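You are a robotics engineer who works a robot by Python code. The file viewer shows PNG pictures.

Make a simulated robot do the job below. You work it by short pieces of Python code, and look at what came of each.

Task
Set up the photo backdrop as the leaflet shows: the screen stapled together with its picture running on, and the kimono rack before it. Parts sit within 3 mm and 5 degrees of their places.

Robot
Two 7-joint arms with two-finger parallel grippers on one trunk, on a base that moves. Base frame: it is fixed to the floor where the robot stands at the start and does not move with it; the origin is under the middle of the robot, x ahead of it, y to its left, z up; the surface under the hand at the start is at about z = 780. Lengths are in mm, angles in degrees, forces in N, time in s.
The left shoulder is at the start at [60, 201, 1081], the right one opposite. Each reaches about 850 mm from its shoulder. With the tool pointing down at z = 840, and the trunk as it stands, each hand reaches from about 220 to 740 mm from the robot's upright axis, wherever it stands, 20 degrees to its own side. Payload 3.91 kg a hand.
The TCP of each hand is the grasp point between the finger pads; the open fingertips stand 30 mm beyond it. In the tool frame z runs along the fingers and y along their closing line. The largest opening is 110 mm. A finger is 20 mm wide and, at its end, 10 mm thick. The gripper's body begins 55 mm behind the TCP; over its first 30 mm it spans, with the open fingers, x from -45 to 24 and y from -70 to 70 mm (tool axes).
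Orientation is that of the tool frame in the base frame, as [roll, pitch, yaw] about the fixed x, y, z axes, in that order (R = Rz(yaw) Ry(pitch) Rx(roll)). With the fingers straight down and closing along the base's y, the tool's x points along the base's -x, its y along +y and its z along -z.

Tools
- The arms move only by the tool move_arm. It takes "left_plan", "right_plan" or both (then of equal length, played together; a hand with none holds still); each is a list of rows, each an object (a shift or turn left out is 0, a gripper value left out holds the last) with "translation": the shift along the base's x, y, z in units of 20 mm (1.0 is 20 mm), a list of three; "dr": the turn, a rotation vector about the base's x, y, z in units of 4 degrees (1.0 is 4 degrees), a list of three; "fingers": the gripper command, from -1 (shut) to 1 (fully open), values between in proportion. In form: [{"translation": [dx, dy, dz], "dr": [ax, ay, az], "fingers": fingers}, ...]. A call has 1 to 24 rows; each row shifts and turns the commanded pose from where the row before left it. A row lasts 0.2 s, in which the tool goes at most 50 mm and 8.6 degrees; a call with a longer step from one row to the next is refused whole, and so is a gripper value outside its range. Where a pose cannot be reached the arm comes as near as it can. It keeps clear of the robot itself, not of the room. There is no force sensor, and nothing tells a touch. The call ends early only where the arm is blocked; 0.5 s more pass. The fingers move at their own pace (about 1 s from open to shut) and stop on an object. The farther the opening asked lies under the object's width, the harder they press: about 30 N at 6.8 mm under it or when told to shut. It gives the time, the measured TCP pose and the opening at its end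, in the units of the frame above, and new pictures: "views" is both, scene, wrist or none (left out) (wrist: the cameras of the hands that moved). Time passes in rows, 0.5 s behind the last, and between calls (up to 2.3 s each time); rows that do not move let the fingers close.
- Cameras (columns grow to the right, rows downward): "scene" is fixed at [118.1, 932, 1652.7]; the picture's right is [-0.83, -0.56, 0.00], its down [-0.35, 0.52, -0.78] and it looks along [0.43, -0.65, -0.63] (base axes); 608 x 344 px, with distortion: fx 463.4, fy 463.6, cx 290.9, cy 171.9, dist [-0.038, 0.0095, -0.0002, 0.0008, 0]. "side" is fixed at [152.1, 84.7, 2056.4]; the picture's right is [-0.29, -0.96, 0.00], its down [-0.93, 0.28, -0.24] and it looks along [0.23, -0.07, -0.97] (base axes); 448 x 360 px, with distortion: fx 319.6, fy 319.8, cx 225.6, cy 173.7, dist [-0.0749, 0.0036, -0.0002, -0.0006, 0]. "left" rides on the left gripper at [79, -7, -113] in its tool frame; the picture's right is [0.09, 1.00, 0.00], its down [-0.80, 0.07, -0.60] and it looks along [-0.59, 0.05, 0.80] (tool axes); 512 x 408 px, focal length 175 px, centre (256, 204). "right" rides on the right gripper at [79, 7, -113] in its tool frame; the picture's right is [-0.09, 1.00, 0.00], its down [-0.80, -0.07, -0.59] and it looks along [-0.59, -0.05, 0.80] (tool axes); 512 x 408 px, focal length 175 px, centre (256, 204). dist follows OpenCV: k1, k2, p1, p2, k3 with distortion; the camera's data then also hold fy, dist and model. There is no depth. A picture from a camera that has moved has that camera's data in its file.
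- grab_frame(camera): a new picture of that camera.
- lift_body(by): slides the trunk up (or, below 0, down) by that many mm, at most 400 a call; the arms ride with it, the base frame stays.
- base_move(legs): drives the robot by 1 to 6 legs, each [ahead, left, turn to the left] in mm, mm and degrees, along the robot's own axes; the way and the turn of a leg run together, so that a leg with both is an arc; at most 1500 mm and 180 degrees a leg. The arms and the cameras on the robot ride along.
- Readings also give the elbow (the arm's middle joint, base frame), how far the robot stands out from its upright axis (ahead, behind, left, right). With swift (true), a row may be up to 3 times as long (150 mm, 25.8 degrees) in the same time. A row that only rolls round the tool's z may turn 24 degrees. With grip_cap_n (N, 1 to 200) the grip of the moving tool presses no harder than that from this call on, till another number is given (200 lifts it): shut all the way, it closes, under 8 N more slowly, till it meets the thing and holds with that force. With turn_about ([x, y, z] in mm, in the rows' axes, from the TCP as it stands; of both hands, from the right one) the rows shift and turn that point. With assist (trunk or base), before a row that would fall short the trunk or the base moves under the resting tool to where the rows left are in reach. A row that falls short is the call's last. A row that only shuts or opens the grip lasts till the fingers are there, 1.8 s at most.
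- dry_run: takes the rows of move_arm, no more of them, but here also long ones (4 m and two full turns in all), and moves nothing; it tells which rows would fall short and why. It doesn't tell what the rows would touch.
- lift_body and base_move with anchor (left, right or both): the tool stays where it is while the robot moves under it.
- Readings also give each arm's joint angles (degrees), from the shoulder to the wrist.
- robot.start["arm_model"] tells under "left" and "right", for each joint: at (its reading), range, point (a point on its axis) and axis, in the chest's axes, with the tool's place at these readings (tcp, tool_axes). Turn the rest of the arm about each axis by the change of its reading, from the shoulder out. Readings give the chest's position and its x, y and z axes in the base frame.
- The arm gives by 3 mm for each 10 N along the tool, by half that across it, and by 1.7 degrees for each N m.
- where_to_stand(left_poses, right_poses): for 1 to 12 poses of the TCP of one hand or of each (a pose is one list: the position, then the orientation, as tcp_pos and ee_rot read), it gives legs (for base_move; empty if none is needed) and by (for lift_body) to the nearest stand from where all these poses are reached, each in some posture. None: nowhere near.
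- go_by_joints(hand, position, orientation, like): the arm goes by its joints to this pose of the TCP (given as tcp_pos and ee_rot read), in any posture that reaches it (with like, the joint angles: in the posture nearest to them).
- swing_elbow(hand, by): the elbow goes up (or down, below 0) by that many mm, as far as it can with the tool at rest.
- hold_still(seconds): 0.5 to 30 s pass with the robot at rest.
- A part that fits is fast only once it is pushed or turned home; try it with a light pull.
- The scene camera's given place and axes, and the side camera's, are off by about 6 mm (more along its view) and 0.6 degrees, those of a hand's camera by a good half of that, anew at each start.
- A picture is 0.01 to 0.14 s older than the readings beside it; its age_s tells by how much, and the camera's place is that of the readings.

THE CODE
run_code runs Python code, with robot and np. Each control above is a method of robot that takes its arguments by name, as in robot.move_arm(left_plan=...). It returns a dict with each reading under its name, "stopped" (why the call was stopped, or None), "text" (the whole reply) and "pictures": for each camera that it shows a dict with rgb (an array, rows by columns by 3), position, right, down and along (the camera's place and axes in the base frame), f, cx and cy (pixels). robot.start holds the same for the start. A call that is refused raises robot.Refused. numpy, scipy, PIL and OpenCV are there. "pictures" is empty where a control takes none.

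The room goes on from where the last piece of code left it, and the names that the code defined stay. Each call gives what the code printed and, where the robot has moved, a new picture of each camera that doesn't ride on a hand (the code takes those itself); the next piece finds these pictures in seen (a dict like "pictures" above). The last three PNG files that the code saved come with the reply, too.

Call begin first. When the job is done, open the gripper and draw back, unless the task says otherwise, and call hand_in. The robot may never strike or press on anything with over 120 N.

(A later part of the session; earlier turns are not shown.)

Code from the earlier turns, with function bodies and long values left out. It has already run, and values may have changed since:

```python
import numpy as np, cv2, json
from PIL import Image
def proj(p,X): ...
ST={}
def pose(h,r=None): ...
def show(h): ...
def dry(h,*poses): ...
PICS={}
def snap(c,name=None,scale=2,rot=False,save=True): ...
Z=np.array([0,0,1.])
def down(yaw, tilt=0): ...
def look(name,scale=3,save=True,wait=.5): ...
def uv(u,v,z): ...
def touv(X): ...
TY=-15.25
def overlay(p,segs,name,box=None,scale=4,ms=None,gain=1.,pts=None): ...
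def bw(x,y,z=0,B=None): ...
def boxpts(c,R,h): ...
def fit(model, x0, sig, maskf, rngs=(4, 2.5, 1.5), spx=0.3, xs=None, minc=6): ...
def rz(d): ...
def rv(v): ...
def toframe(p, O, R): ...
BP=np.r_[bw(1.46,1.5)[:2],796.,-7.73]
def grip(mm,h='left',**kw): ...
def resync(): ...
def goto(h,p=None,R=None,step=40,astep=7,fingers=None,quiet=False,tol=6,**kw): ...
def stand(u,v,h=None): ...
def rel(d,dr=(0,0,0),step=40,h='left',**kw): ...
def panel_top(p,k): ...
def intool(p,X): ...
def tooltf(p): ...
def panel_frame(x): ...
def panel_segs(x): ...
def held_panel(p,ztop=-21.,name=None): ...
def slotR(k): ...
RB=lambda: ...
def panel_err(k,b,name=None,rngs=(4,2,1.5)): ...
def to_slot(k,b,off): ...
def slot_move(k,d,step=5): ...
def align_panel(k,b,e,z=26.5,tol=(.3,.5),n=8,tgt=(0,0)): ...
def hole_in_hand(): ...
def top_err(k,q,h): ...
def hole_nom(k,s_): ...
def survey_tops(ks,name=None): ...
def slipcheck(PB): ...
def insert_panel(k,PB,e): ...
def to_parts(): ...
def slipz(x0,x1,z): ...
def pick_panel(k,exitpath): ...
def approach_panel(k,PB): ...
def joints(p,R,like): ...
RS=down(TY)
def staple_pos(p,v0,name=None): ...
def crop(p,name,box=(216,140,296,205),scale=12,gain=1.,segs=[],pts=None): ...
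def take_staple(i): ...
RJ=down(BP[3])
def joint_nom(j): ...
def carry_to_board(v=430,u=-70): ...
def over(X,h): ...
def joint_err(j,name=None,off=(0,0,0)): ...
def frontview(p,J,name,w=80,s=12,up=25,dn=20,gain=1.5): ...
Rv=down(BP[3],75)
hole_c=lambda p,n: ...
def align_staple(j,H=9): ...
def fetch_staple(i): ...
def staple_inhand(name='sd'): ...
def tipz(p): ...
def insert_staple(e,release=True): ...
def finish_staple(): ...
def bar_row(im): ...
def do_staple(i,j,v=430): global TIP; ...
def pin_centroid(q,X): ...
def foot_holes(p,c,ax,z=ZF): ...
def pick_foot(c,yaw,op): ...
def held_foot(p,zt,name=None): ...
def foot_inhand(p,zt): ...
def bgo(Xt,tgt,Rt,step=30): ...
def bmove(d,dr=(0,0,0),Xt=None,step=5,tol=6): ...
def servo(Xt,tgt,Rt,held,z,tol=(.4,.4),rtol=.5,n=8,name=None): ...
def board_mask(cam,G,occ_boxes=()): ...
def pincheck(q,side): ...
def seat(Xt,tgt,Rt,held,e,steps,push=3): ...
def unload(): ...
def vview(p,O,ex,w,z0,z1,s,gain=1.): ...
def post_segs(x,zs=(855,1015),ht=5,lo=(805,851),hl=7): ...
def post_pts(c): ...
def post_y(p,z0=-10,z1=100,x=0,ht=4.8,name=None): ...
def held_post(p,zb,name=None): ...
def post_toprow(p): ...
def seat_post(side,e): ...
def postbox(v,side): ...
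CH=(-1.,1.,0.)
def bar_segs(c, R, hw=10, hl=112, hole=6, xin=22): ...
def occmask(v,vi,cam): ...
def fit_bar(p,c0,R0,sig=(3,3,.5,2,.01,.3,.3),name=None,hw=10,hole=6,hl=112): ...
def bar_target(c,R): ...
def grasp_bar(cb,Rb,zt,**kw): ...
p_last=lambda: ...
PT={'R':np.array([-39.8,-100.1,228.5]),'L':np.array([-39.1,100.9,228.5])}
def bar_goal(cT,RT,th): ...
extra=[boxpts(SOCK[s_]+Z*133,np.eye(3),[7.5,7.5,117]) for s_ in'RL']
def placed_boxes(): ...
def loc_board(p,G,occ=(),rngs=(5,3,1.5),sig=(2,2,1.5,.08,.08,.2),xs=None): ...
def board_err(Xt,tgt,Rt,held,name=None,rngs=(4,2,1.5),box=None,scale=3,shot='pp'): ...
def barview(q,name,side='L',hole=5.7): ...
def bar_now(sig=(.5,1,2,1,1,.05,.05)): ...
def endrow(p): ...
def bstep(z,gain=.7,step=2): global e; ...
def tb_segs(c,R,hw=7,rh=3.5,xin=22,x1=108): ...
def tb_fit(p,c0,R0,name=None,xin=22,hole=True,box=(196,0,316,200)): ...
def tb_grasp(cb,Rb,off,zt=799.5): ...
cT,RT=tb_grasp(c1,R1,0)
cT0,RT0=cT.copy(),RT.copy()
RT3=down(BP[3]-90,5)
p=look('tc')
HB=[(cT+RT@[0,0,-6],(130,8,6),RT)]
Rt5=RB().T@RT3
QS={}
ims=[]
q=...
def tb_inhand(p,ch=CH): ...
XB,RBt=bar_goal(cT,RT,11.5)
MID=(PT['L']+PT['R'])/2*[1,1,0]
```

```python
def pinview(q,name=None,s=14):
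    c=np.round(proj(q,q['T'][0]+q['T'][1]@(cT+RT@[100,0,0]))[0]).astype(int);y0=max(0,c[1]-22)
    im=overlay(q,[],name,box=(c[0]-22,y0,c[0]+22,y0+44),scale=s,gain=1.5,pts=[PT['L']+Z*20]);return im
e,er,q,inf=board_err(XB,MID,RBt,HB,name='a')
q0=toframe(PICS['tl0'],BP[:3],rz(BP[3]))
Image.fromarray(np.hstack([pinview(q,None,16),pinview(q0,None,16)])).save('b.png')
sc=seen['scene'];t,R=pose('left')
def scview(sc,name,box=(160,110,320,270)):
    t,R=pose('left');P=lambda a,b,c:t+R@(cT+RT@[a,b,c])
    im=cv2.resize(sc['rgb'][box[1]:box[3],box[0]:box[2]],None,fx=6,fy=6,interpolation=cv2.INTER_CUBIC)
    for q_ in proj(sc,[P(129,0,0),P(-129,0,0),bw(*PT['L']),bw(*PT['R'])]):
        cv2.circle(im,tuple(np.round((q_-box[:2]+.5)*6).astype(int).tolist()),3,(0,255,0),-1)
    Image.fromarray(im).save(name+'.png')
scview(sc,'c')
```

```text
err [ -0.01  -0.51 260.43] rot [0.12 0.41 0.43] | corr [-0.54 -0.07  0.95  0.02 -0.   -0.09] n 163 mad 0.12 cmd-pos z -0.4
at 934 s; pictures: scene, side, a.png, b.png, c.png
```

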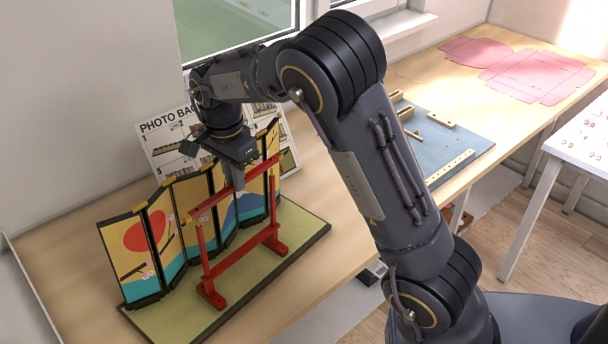

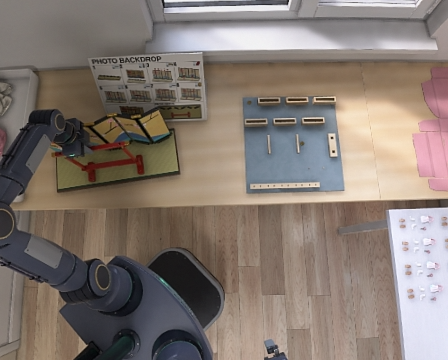

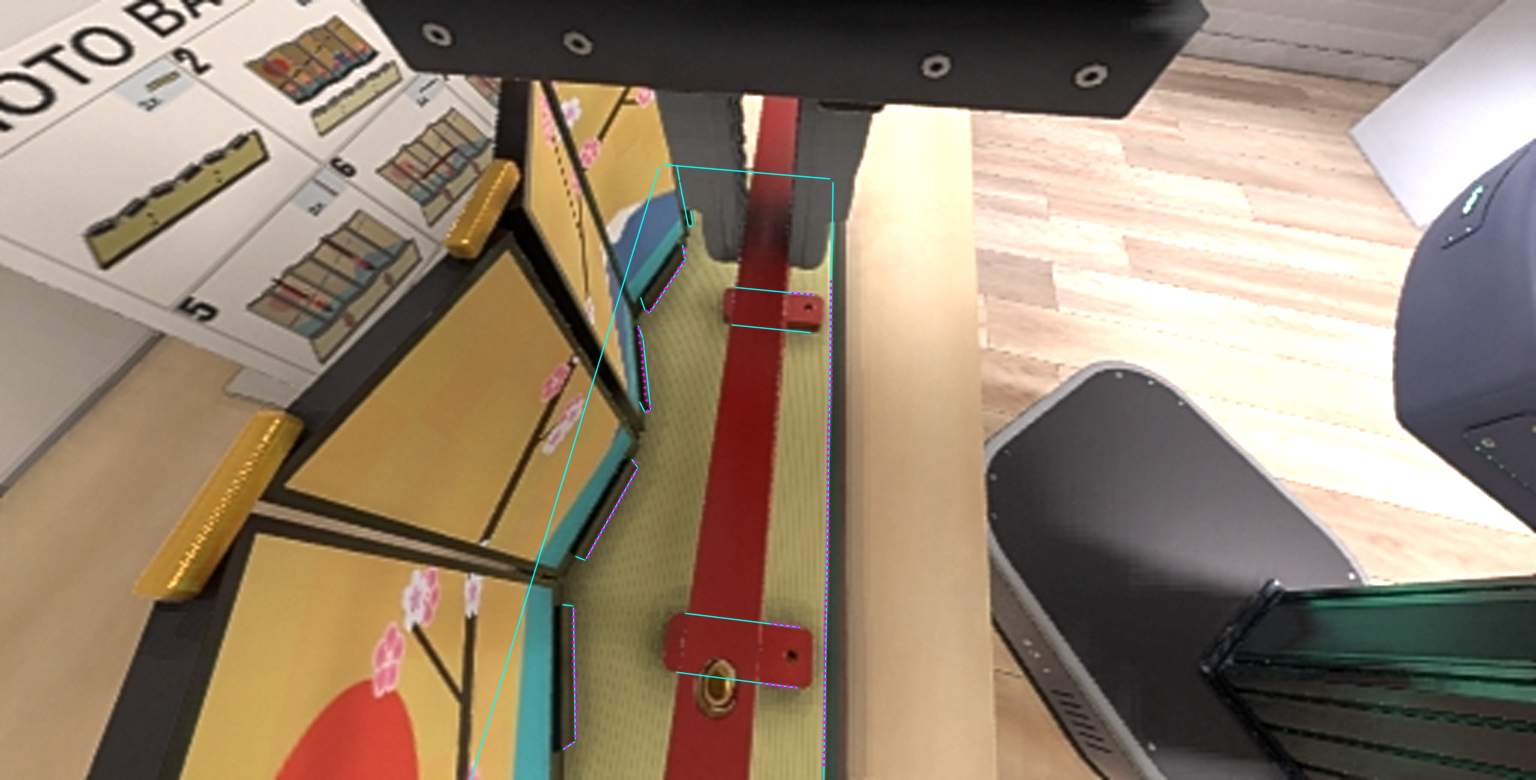

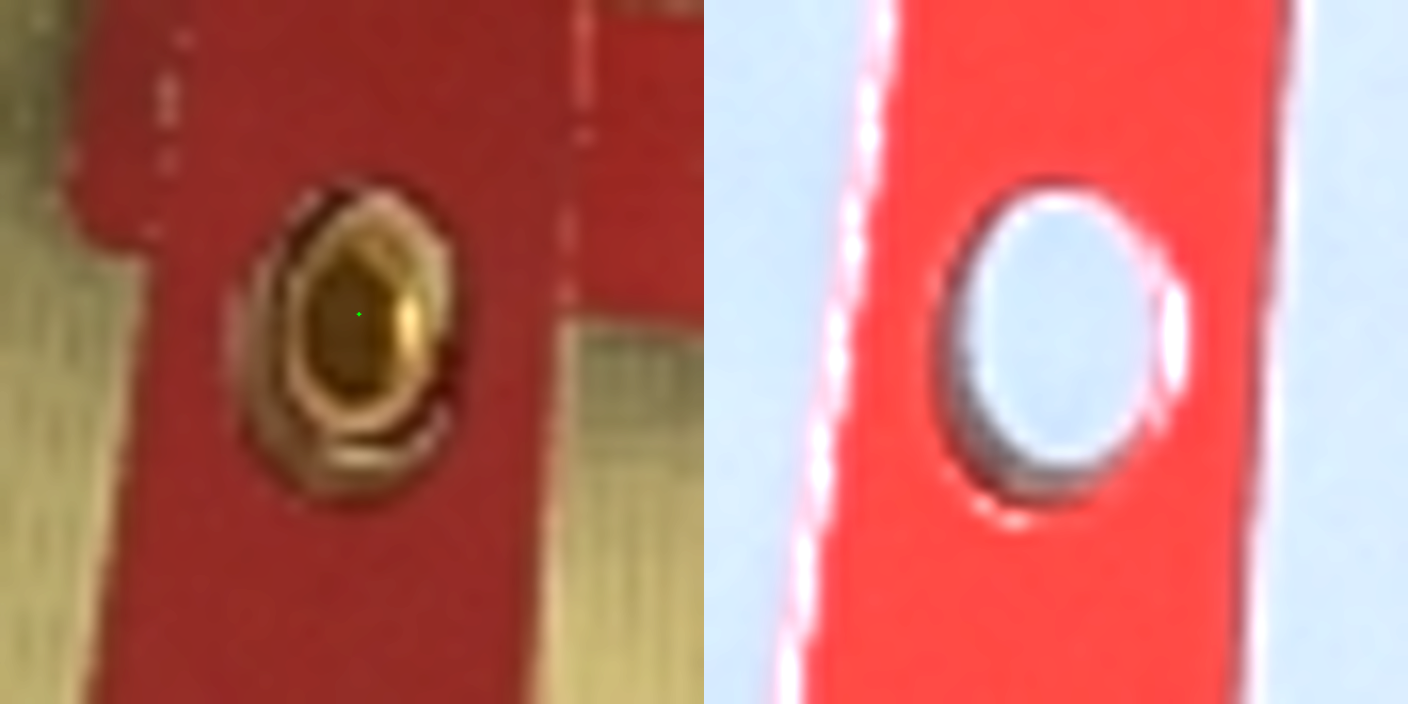

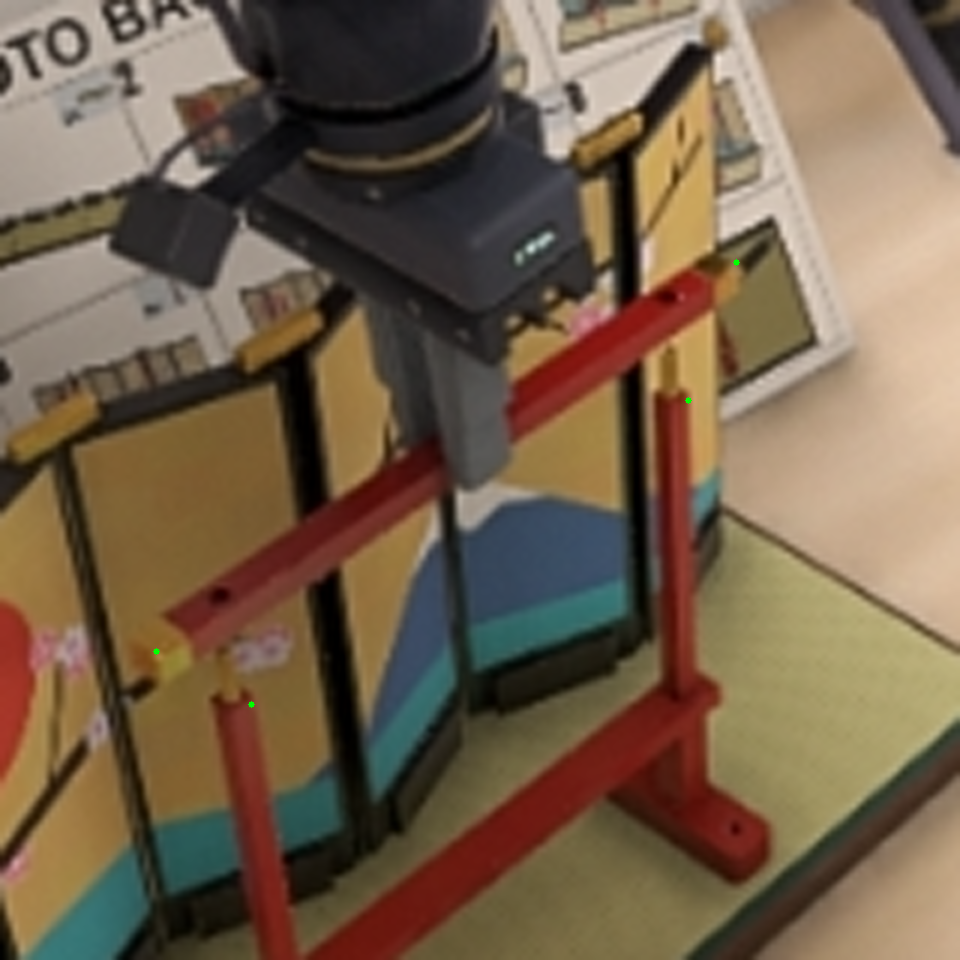

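```python
def tstep(z,gain=.6,rg=.5,step=2.5):
    global e,er,q
    bmove([-gain*e[0],-gain*e[1],z-e[2]],[0,-rg*er[1]*(abs(er[1])>.25),-rg*er[2]*(abs(er[2])>.12)],XB,step=step,tol=8)
    e,er,q,inf=board_err(XB,MID,RBt,HB);a=np.radians(er[2])*100
    print('     at pins: L %.2f R %.2f along %.2f'%(e[0]-a,e[0]+a,e[1]));ims.append(pinview(q,None,8))
    return max(abs(e[0]-a),abs(e[0]+a),abs(e[1]))
ims=[]
tstep(256)
for i in range(5):
    m=tstep(252)
    if m<.55: break
Image.fromarray(np.hstack(ims[-4:])).save('b.png')
```

```text
err [ -0.02  -0.68 255.48] rot [ 0.52  0.14 -0.17] | corr [-0.02 -1.1   0.42 -0.01 -0.   -0.21] n 168 mad 0.06 cmd-pos z -0.4
     at pins: L 0.27 R -0.32 along -0.68
err [ -0.31   0.46 252.44] rot [ 0.59  0.13 -0.15] | corr [ 0.01 -0.41  0.91 -0.04 -0.01 -0.11] n 166 mad 0.07 cmd-pos z -0.3
     at pins: L -0.06 R -0.57 along 0.46
err [ -0.37  -0.39 251.9 ] rot [ 0.54  0.09 -0.1 ] | corr [-1.27 -0.81  0.46  0.   -0.   -0.12] n 169 mad 0.09 cmd-pos z -0.7
     at pins: L -0.19 R -0.55 along -0.39
err [  0.73   0.77 251.82] rot [0.53 0.07 0.03] | corr [ 0.13  0.2   0.66  0.03 -0.01 -0.05] n 171 mad 0.12 cmd-pos z -0.4
     at pins: L 0.67 R 0.79 along 0.77
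err [  0.37   0.44 252.41] rot [0.53 0.16 0.01] | corr [-0.14 -0.11  0.57  0.04 -0.    0.03] n 168 mad 0.14 cmd-pos z -0.9
     at pins: L 0.35 R 0.38 along 0.44
at 939 s; pictures: scene, side, b.png
```

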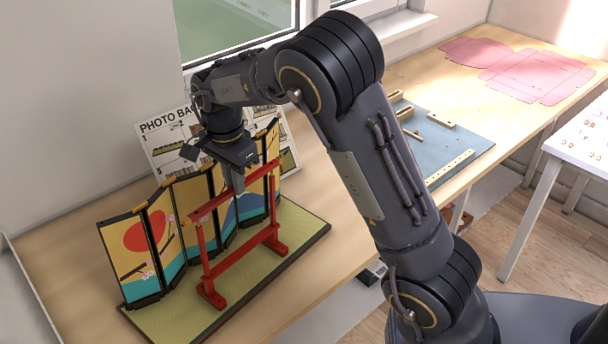

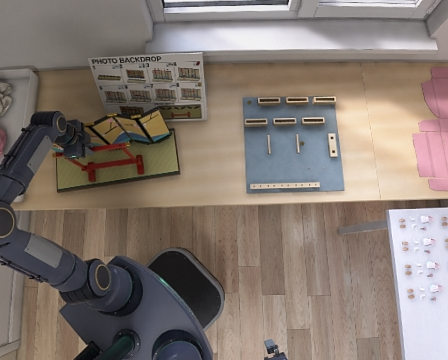

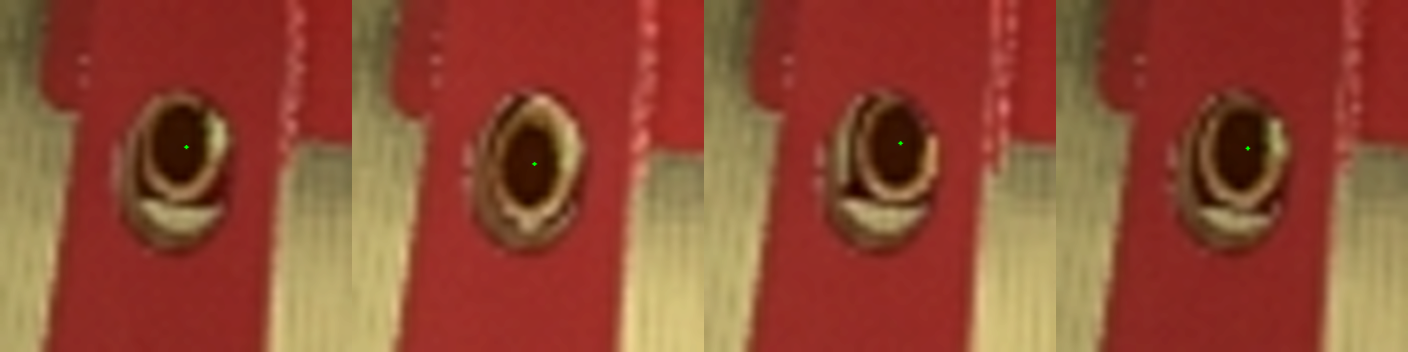

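```python
ims=[]
for z in (247.5,243,239):
    tstep(z,gain=.4,rg=.3,step=2)
    if e[2]>z+1.8 or abs(er[0])>1.3: print('caught?');break
Image.fromarray(np.hstack(ims[-4:])).save('b.png')
sc=snap('scene',save=False);scview(sc,'c')
```

```text
err [ -1.42  -0.36 247.92] rot [ 0.56  0.07 -0.12] | corr [ 0.01 -0.54  0.9  -0.01 -0.   -0.12] n 167 mad 0.09 cmd-pos z -0.9
     at pins: L -1.21 R -1.64 along -0.36
err [  0.29  -0.49 242.21] rot [ 0.56  0.14 -0.13] | corr [ 0.54  0.5   0.18  0.01 -0.01 -0.17] n 166 mad 0.02 cmd-pos z -0.9
     at pins: L 0.52 R 0.06 along -0.49
err [  0.06   0.18 238.43] rot [0.55 0.13 0.49] | corr [-0.63 -0.42  0.63  0.02 -0.01 -0.01] n 168 mad 0.13 cmd-pos z 0.1
     at pins: L -0.80 R 0.91 along 0.18
at 943 s; pictures: scene, side, b.png, c.png
```

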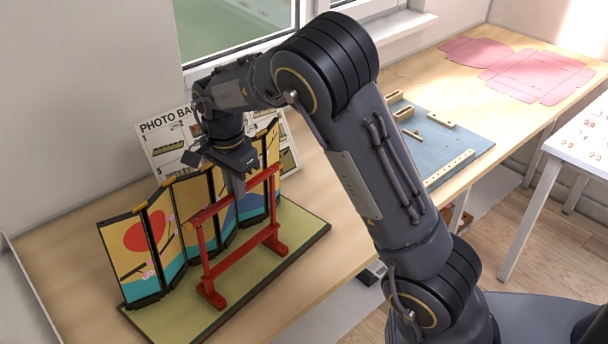

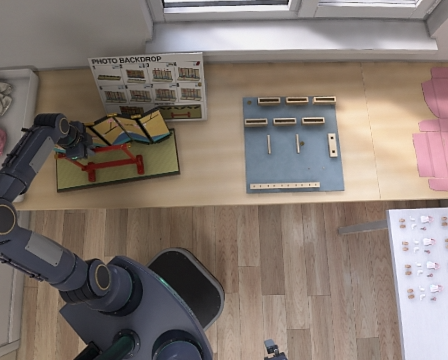

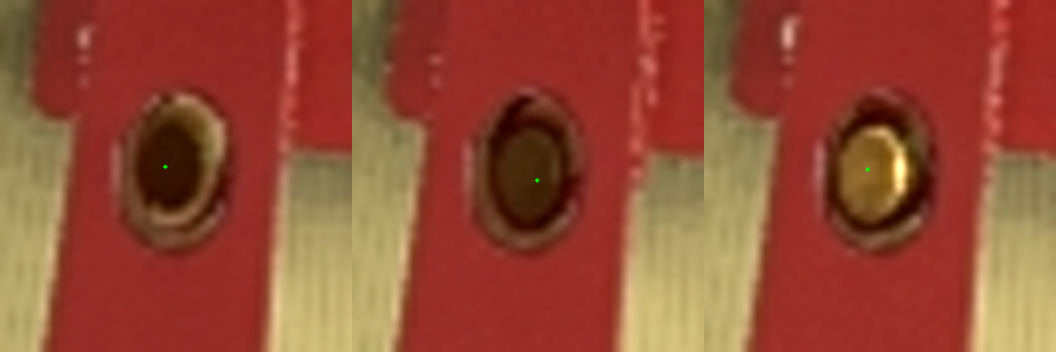

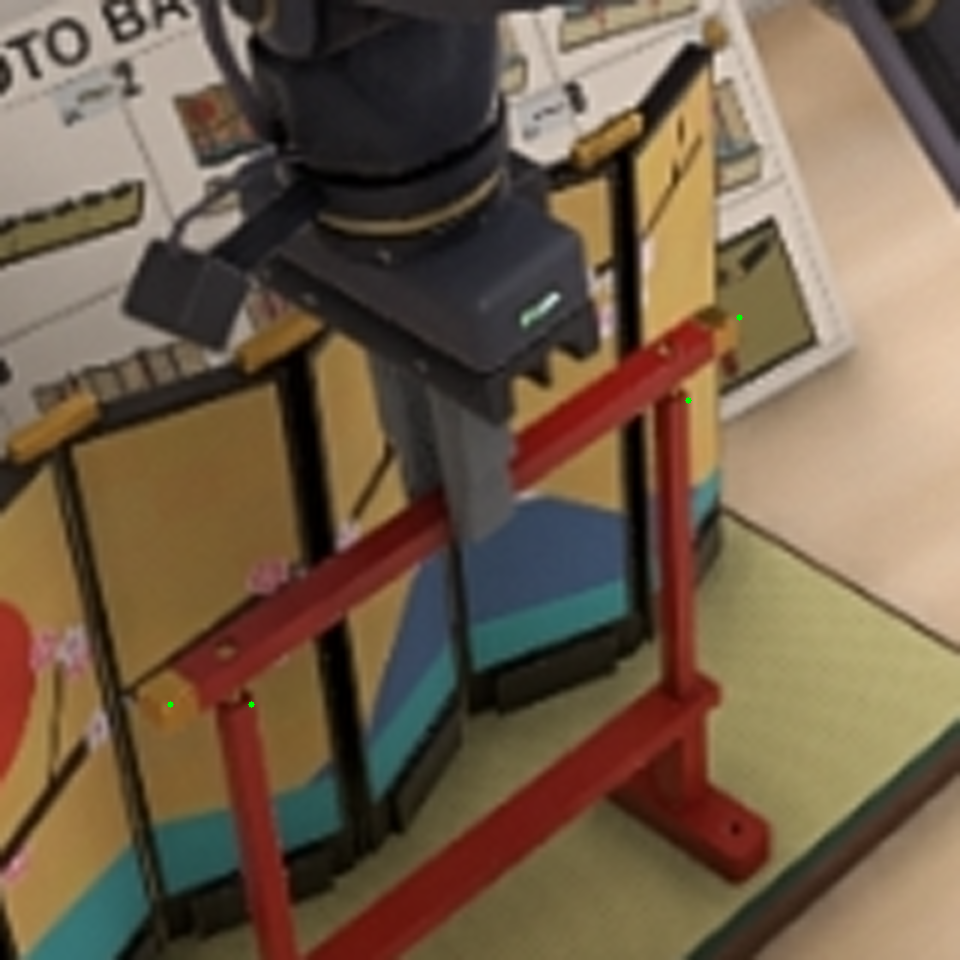

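```python
ims=[]
for z in (234,230):
    tstep(z,gain=.3,rg=.2,step=2)
    if e[2]>z+1.8 or abs(er[0])>1.3: print('caught?');break
else:
    tstep(226.5,gain=0,rg=0,step=2)
Image.fromarray(np.hstack(ims[-4:])).save('b.png')
sc=snap('scene',save=False);scview(sc,'c')
```

```text
err [ -0.27   0.42 234.86] rot [0.5  0.18 0.48] | corr [-0.19 -0.04  0.32  0.02 -0.   -0.06] n 168 mad 0.12 cmd-pos z -1.1
     at pins: L -1.11 R 0.57 along 0.42
err [  0.76   0.19 229.8 ] rot [0.11 0.16 0.17] | corr [ 1.04 -0.73 -0.23  0.05 -0.01  0.  ] n 171 mad 0.05 cmd-pos z -1.4
     at pins: L 0.45 R 1.06 along 0.19
err [  0.61   0.1  230.24] rot [0.01 0.02 0.11] | corr [-0.43 -0.65  0.61  0.   -0.01 -0.06] n 171 mad 0.03 cmd-pos z -4.3
     at pins: L 0.43 R 0.80 along 0.10
at 948 s; pictures: scene, side, b.png, c.png
```

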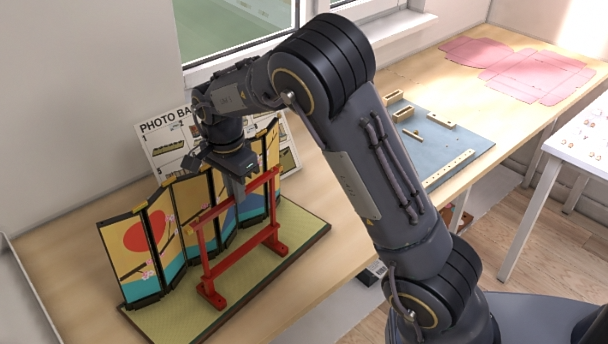

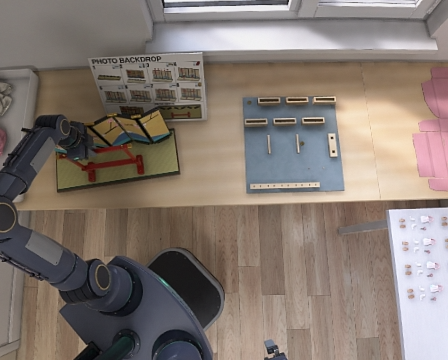

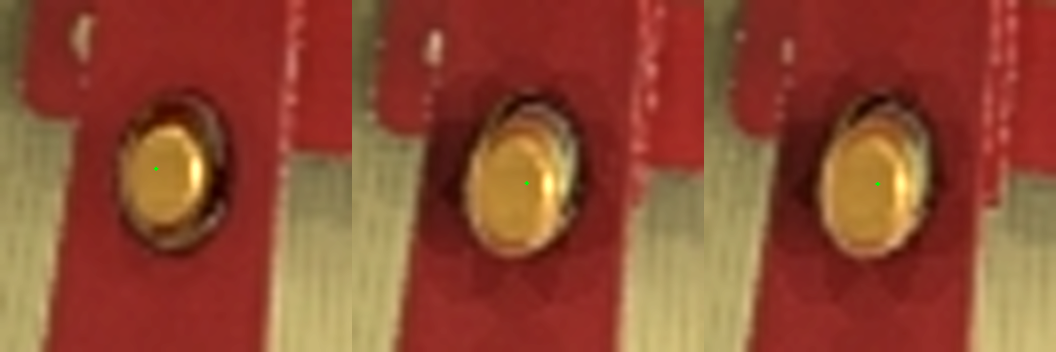

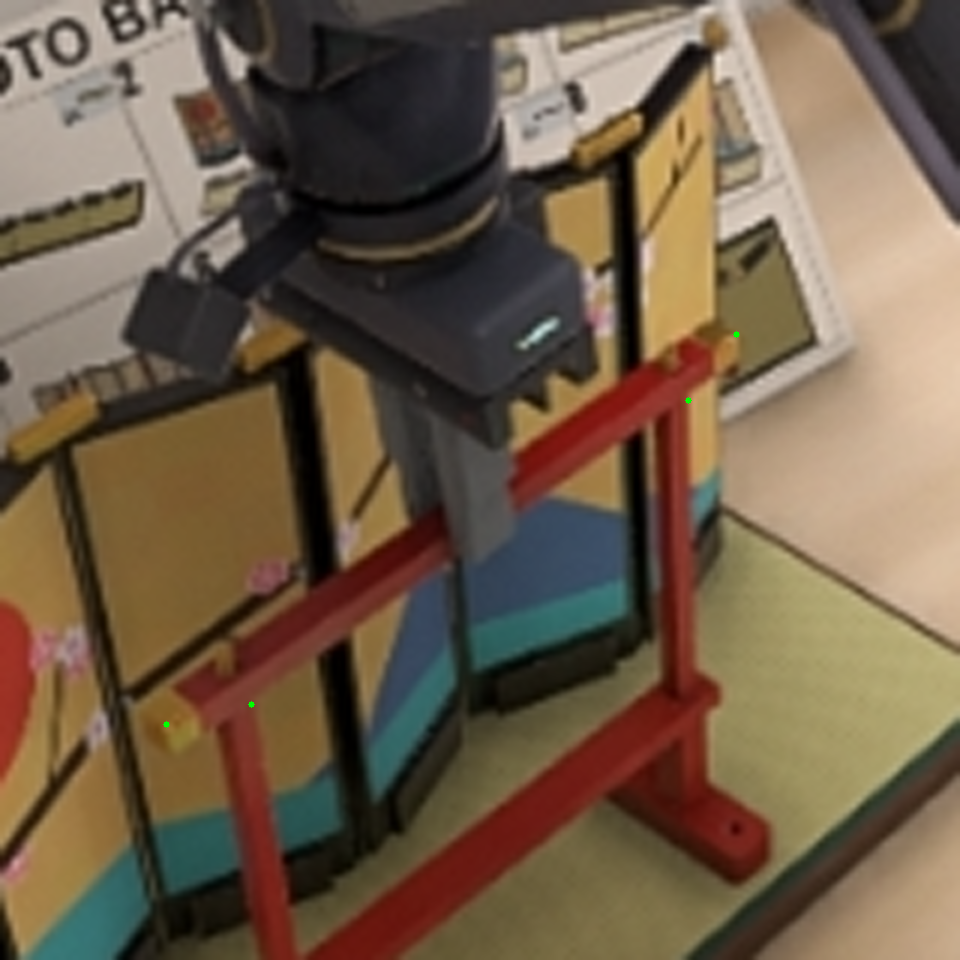

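```python
unload();grip(36)
e,er,q,inf=board_err(XB,MID,RBt,HB);ims=[pinview(q,None,12)]
bmove([0,0,15],step=6);bmove([0,0,45],step=20)
extra.append(boxpts([-39.7,0,235],np.eye(3),[9,131,8]))
p=look('tr')
```

```text
gap 36.1
err [  0.83   0.6  229.77] rot [0.18 0.22 0.24] | corr [-0.19 -0.26  0.85 -0.    0.    0.03] n 175 mad 0.08 cmd-pos z -0.6
at 952 s; pictures: scene, side, tr.png
```

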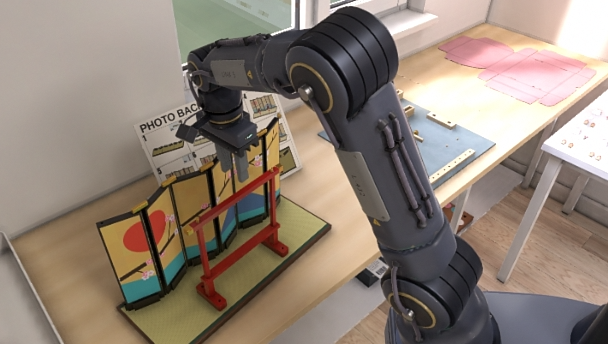

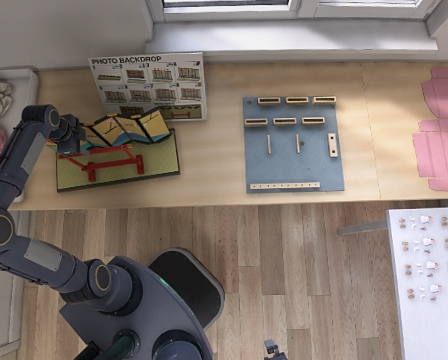

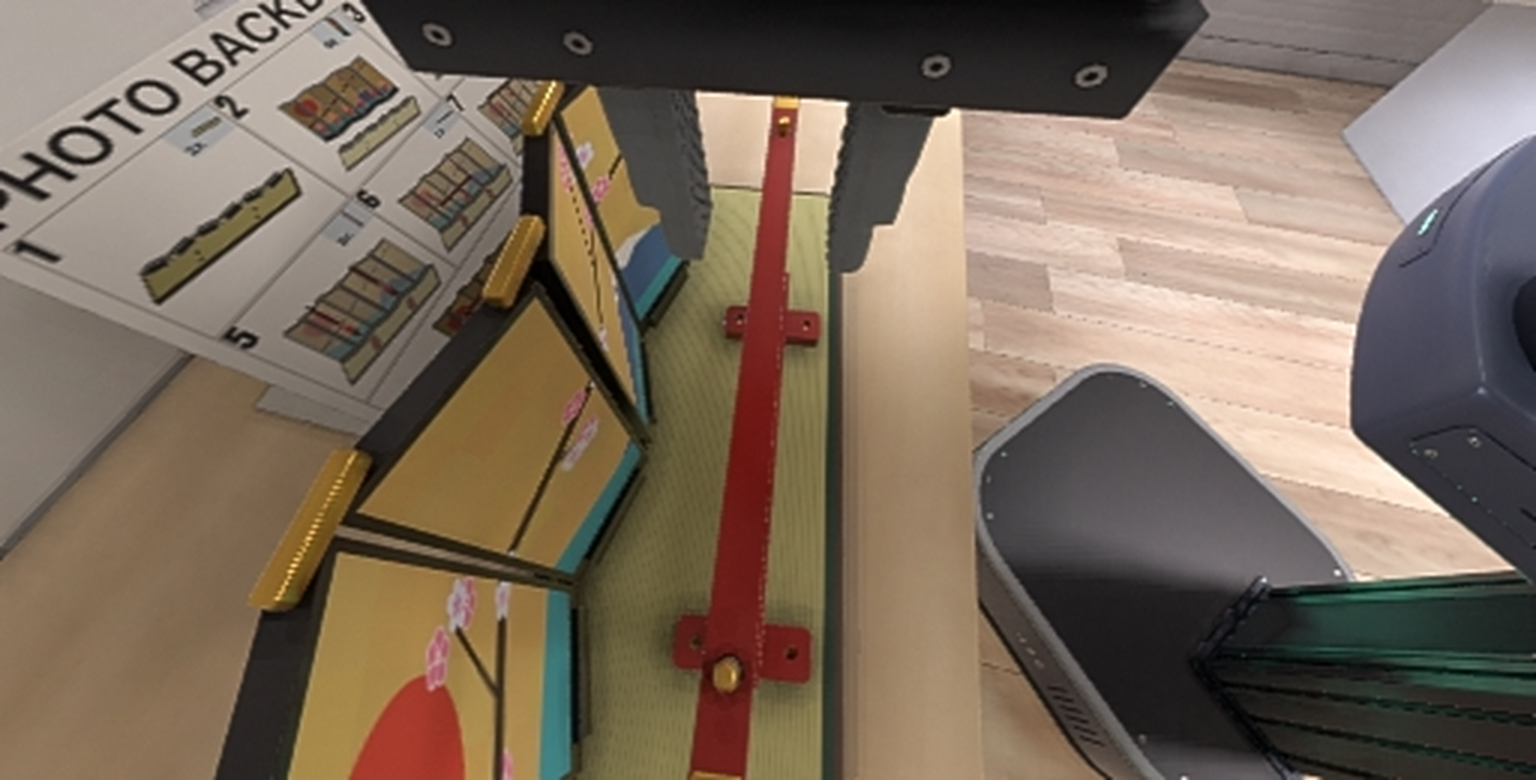

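```python
goto('left',bw(-80,40,345),RJ,step=30,fingers=70/55-1)
r=dry('left',(bw(-60,100,305),Rv),(bw(-15,100,300),Rv),(bw(-15,-100,300),Rv))
print(ST['left_joint angles'])
```

```text
left [ 549.7  463.9 1140.9] [179.8  -0.3 172.1] gap 69.8 J [ 54  -2   5  97 -14  70   8] t 955.3
every row is in reach
[53.8, -1.8, 4.6, 97.2, -13.8, 70.0, 7.8]
at 955 s; pictures: scene, side
```

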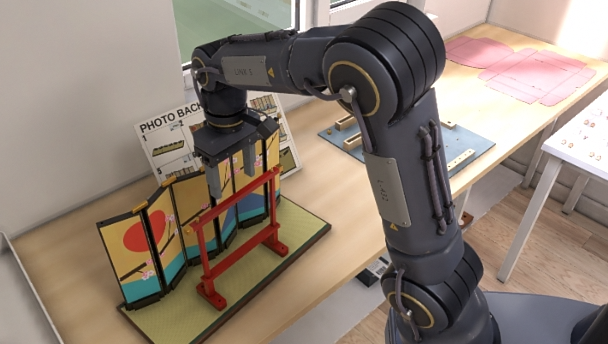

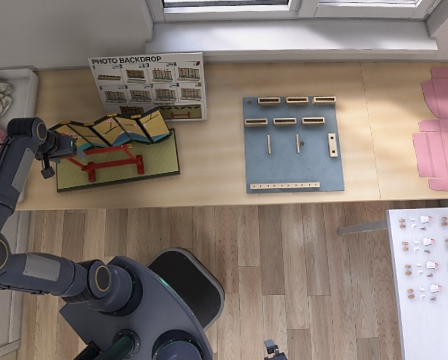

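```python
QS={}
for nm,s_ in (('vL','L'),('vR','R')):
    pos=np.array([-45,PT[s_][1]+7,300.])
    goto('left',bw(*pos),RJ,step=30,quiet=True)
    e,er,q,inf=board_err(np.zeros(3),pos,RB().T@RJ,[],shot=nm);QS[nm]=q
goto('left',bw(-70,-93,320),Rv,step=20,quiet=True)
ims=[]
for nm,s_ in (('wR','R'),('wL','L')):
    goto('left',bw(-12,PT[s_][1]+7,292),Rv,step=25,quiet=True)
    p=look(nm,save=(s_=='L'))
    ims.append(frontview(p,bw(*PT[s_]),None,w=70,s=10,up=30,dn=15,gain=1.2))
Image.fromarray(np.hstack(ims[::-1])).save('a.png')
ims=[]
for nm,s_ in (('vL','L'),('vR','R')):
    q=QS[nm];c=np.round(proj(q,PT[s_]+Z*16)[0]).astype(int)
    ims.append(overlay(q,[],None,box=(c[0]-18,c[1]-18,c[0]+18,c[1]+18),scale=18,gain=1.3,pts=[PT[s_]+Z*20,PT[s_]+Z*12]))
Image.fromarray(np.hstack(ims)).save('b.png')
```

```text
err [0.62 2.81 0.62] rot [ 0.13  0.32 -0.26] | corr [ 0.47  0.75  0.84  0.04 -0.03 -0.04] n 218 mad 0.10 cmd-pos z 0.3
err [-1.05  1.36  2.29] rot [-0.01 -0.06 -0.14] | corr [-0.6   0.18  1.21  0.03 -0.02 -0.05] n 215 mad 0.11 cmd-pos z -1.1
at 968 s; pictures: scene, side, wL.png, a.png, b.png
```

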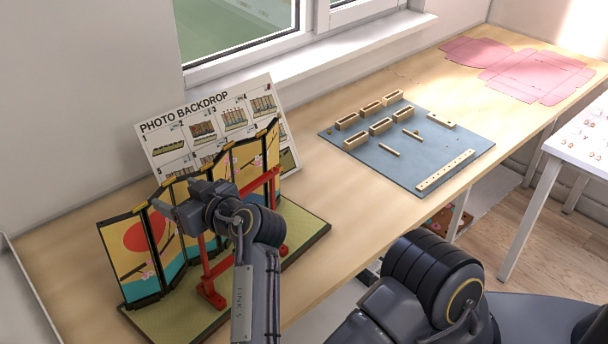

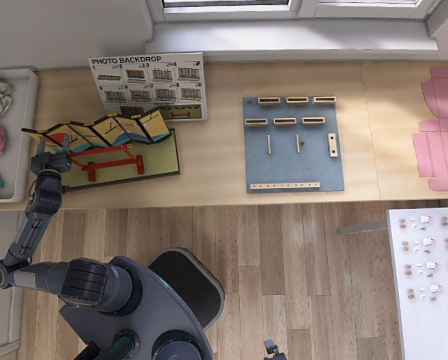

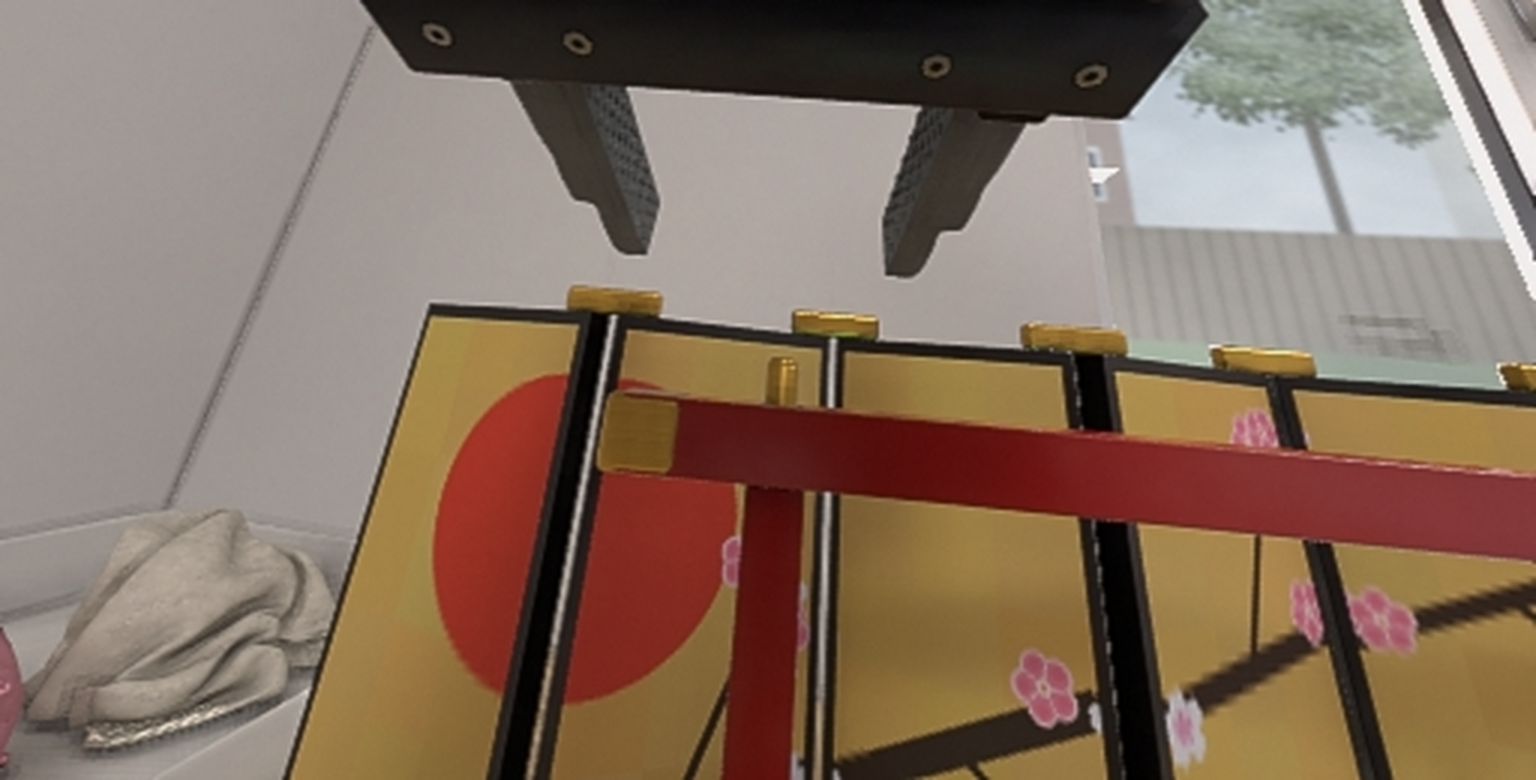

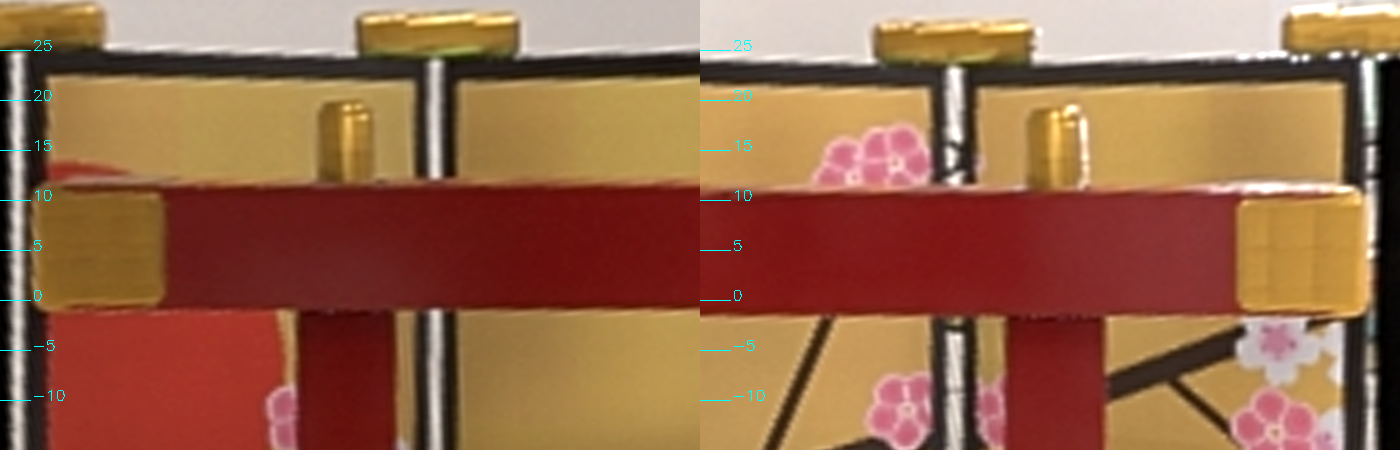

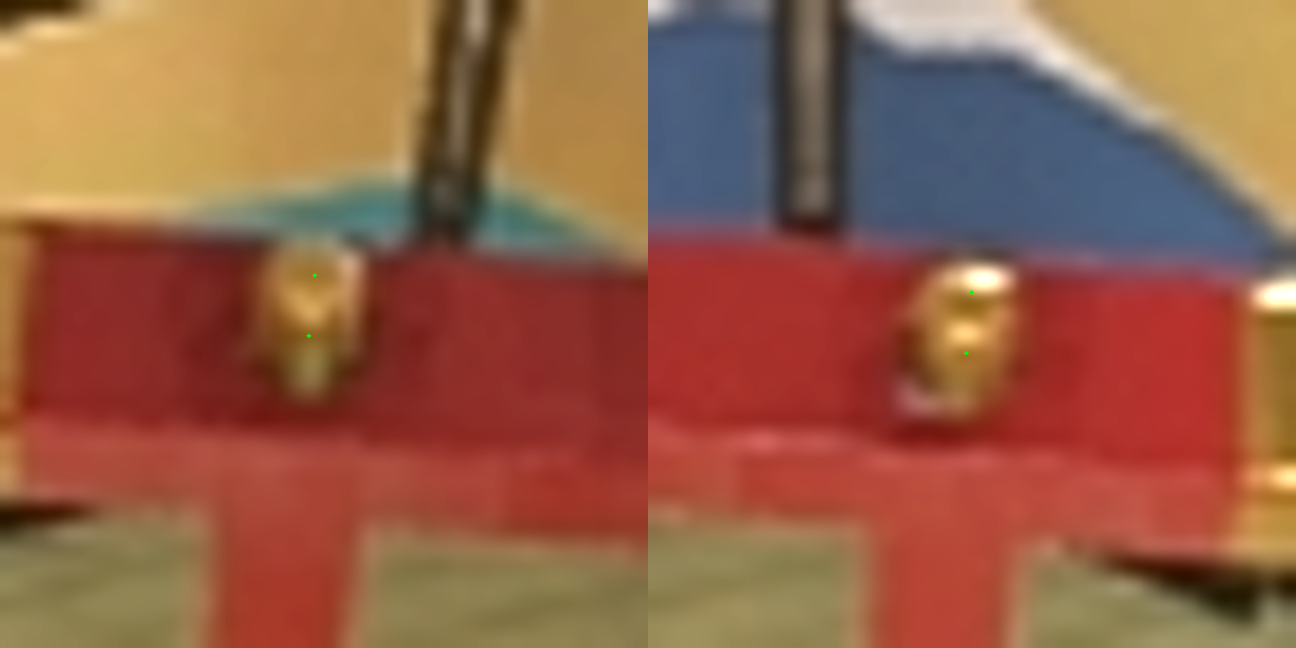

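```python
goto('left',bw(-90,90,340),Rv,step=25,quiet=True)
goto('left',bw(-110,0,345),RJ,step=25)
print(ST['left_elbow'])
stand(-110,-150,-45)
show('left');print(touv(pose('left')[0]))
r=dry('left',(uv(545,-205,900),RS),(uv(543,-209,850),RS))
```

```text
left [ 514.8  429.8 1142.6] [-179.9   -0.1  172.1] gap 69.8 J [113  46 120 103 -59 103  57] t 972.0
[387.7, 703.6, 1281.0]
stand [-116.88 -143.9 ] -46.4 tcp [ 408.59  -13.74 1143.1 ]
left [ 390.6 -120.7 1143.1] [-180.     0.1  172.3] gap 69.8 J [113  46 120 103 -60 103  57] t 975.3
[ 408.59  -13.74 1143.1 ]
every row is in reach
at 975 s; pictures: scene, side
```

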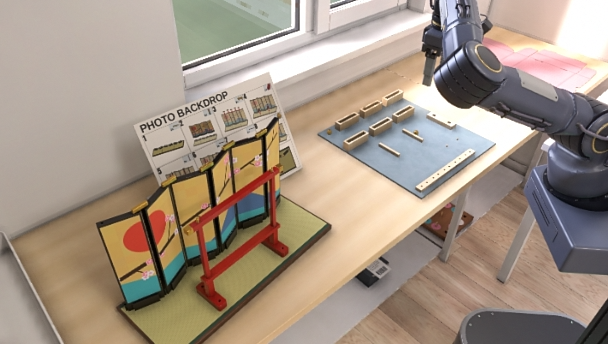

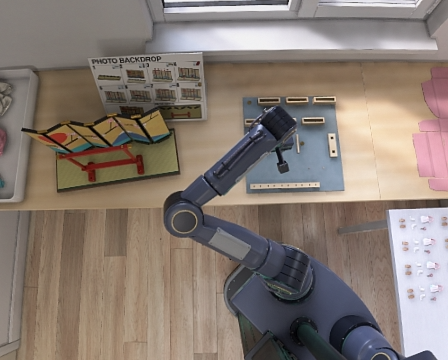

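```python
joints(uv(470,-100,1100),RS,[20,5,-15,90,-15,75,20])
Rlo=down(TY,35)
r=dry('left',(uv(560,-202,880),RS),(uv(560,-202,870),Rlo))
```

```text
left [ 427.1 -218.4 1099.5] [-179.9   -0.1  165. ] gap 69.8 J [ 26  11  -5  95 -18  65  22] t 980.3
None [202.6, -49.6, 1436.4]
every row is in reach
at 980 s; pictures: scene, side
```

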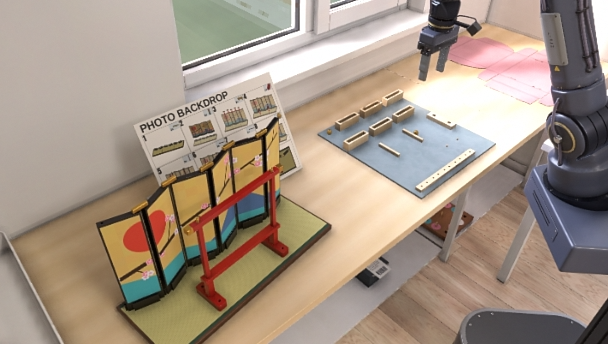

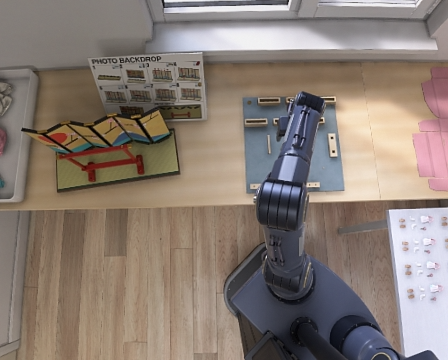

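```python
goto('left',uv(555,-202,930),RS,step=40)
goto('left',uv(560,-202,850),RS,step=20)
p=look('ca0',save=False)
Rlo=down(TY,70)
r=dry('left',(uv(560,-202,900),RS),(uv(585,-202,900),Rlo),(uv(590,-202,888),Rlo))
if 'every row' in r['text']:
    goto('left',uv(560,-202,910),RS,step=25);goto('left',uv(585,-202,910),Rlo,step=25);goto('left',uv(590,-202,888),Rlo,step=10)
    p=look('ca1')
    ims=[]
    for k in('ca0','ca1'):
        c=np.round(proj(PICS[k],uv(543,-209,797))[0]).astype(int);y0=max(0,c[1]-36)
        ims.append(overlay(PICS[k],[],None,box=(c[0]-36,y0,c[0]+36,y0+72),scale=10,gain=1.2))
    Image.fromarray(np.hstack(ims)).save('a.png')
```

```text
left [ 480.8 -341.7  930.9] [179.8   0.3 164.3] gap 69.8 J [ 24  44  -5  77 -18  51  29] t 982.3
left [ 486.8 -344.8  850.6] [179.8   0.2 164.3] gap 69.8 J [ 26  54  -6  73 -18  44  28] t 983.7
every row is in reach
left [ 488.2 -345.   911.4] [179.8   0.3 164.3] gap 69.8 J [ 24  47  -6  75 -18  50  28] t 985.3
left [ 511.9 -350.2  908.9] [179.   69.9 164. ] gap 69.8 J [-23  98 -78 106  16 -35  67] t 988.2
left [ 516.  -352.1  889. ] [179.1  69.9 164. ] gap 69.8 J [-22 101 -77 103  19 -35  66] t 989.8
at 990 s; pictures: scene, side, ca1.png, a.png
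```

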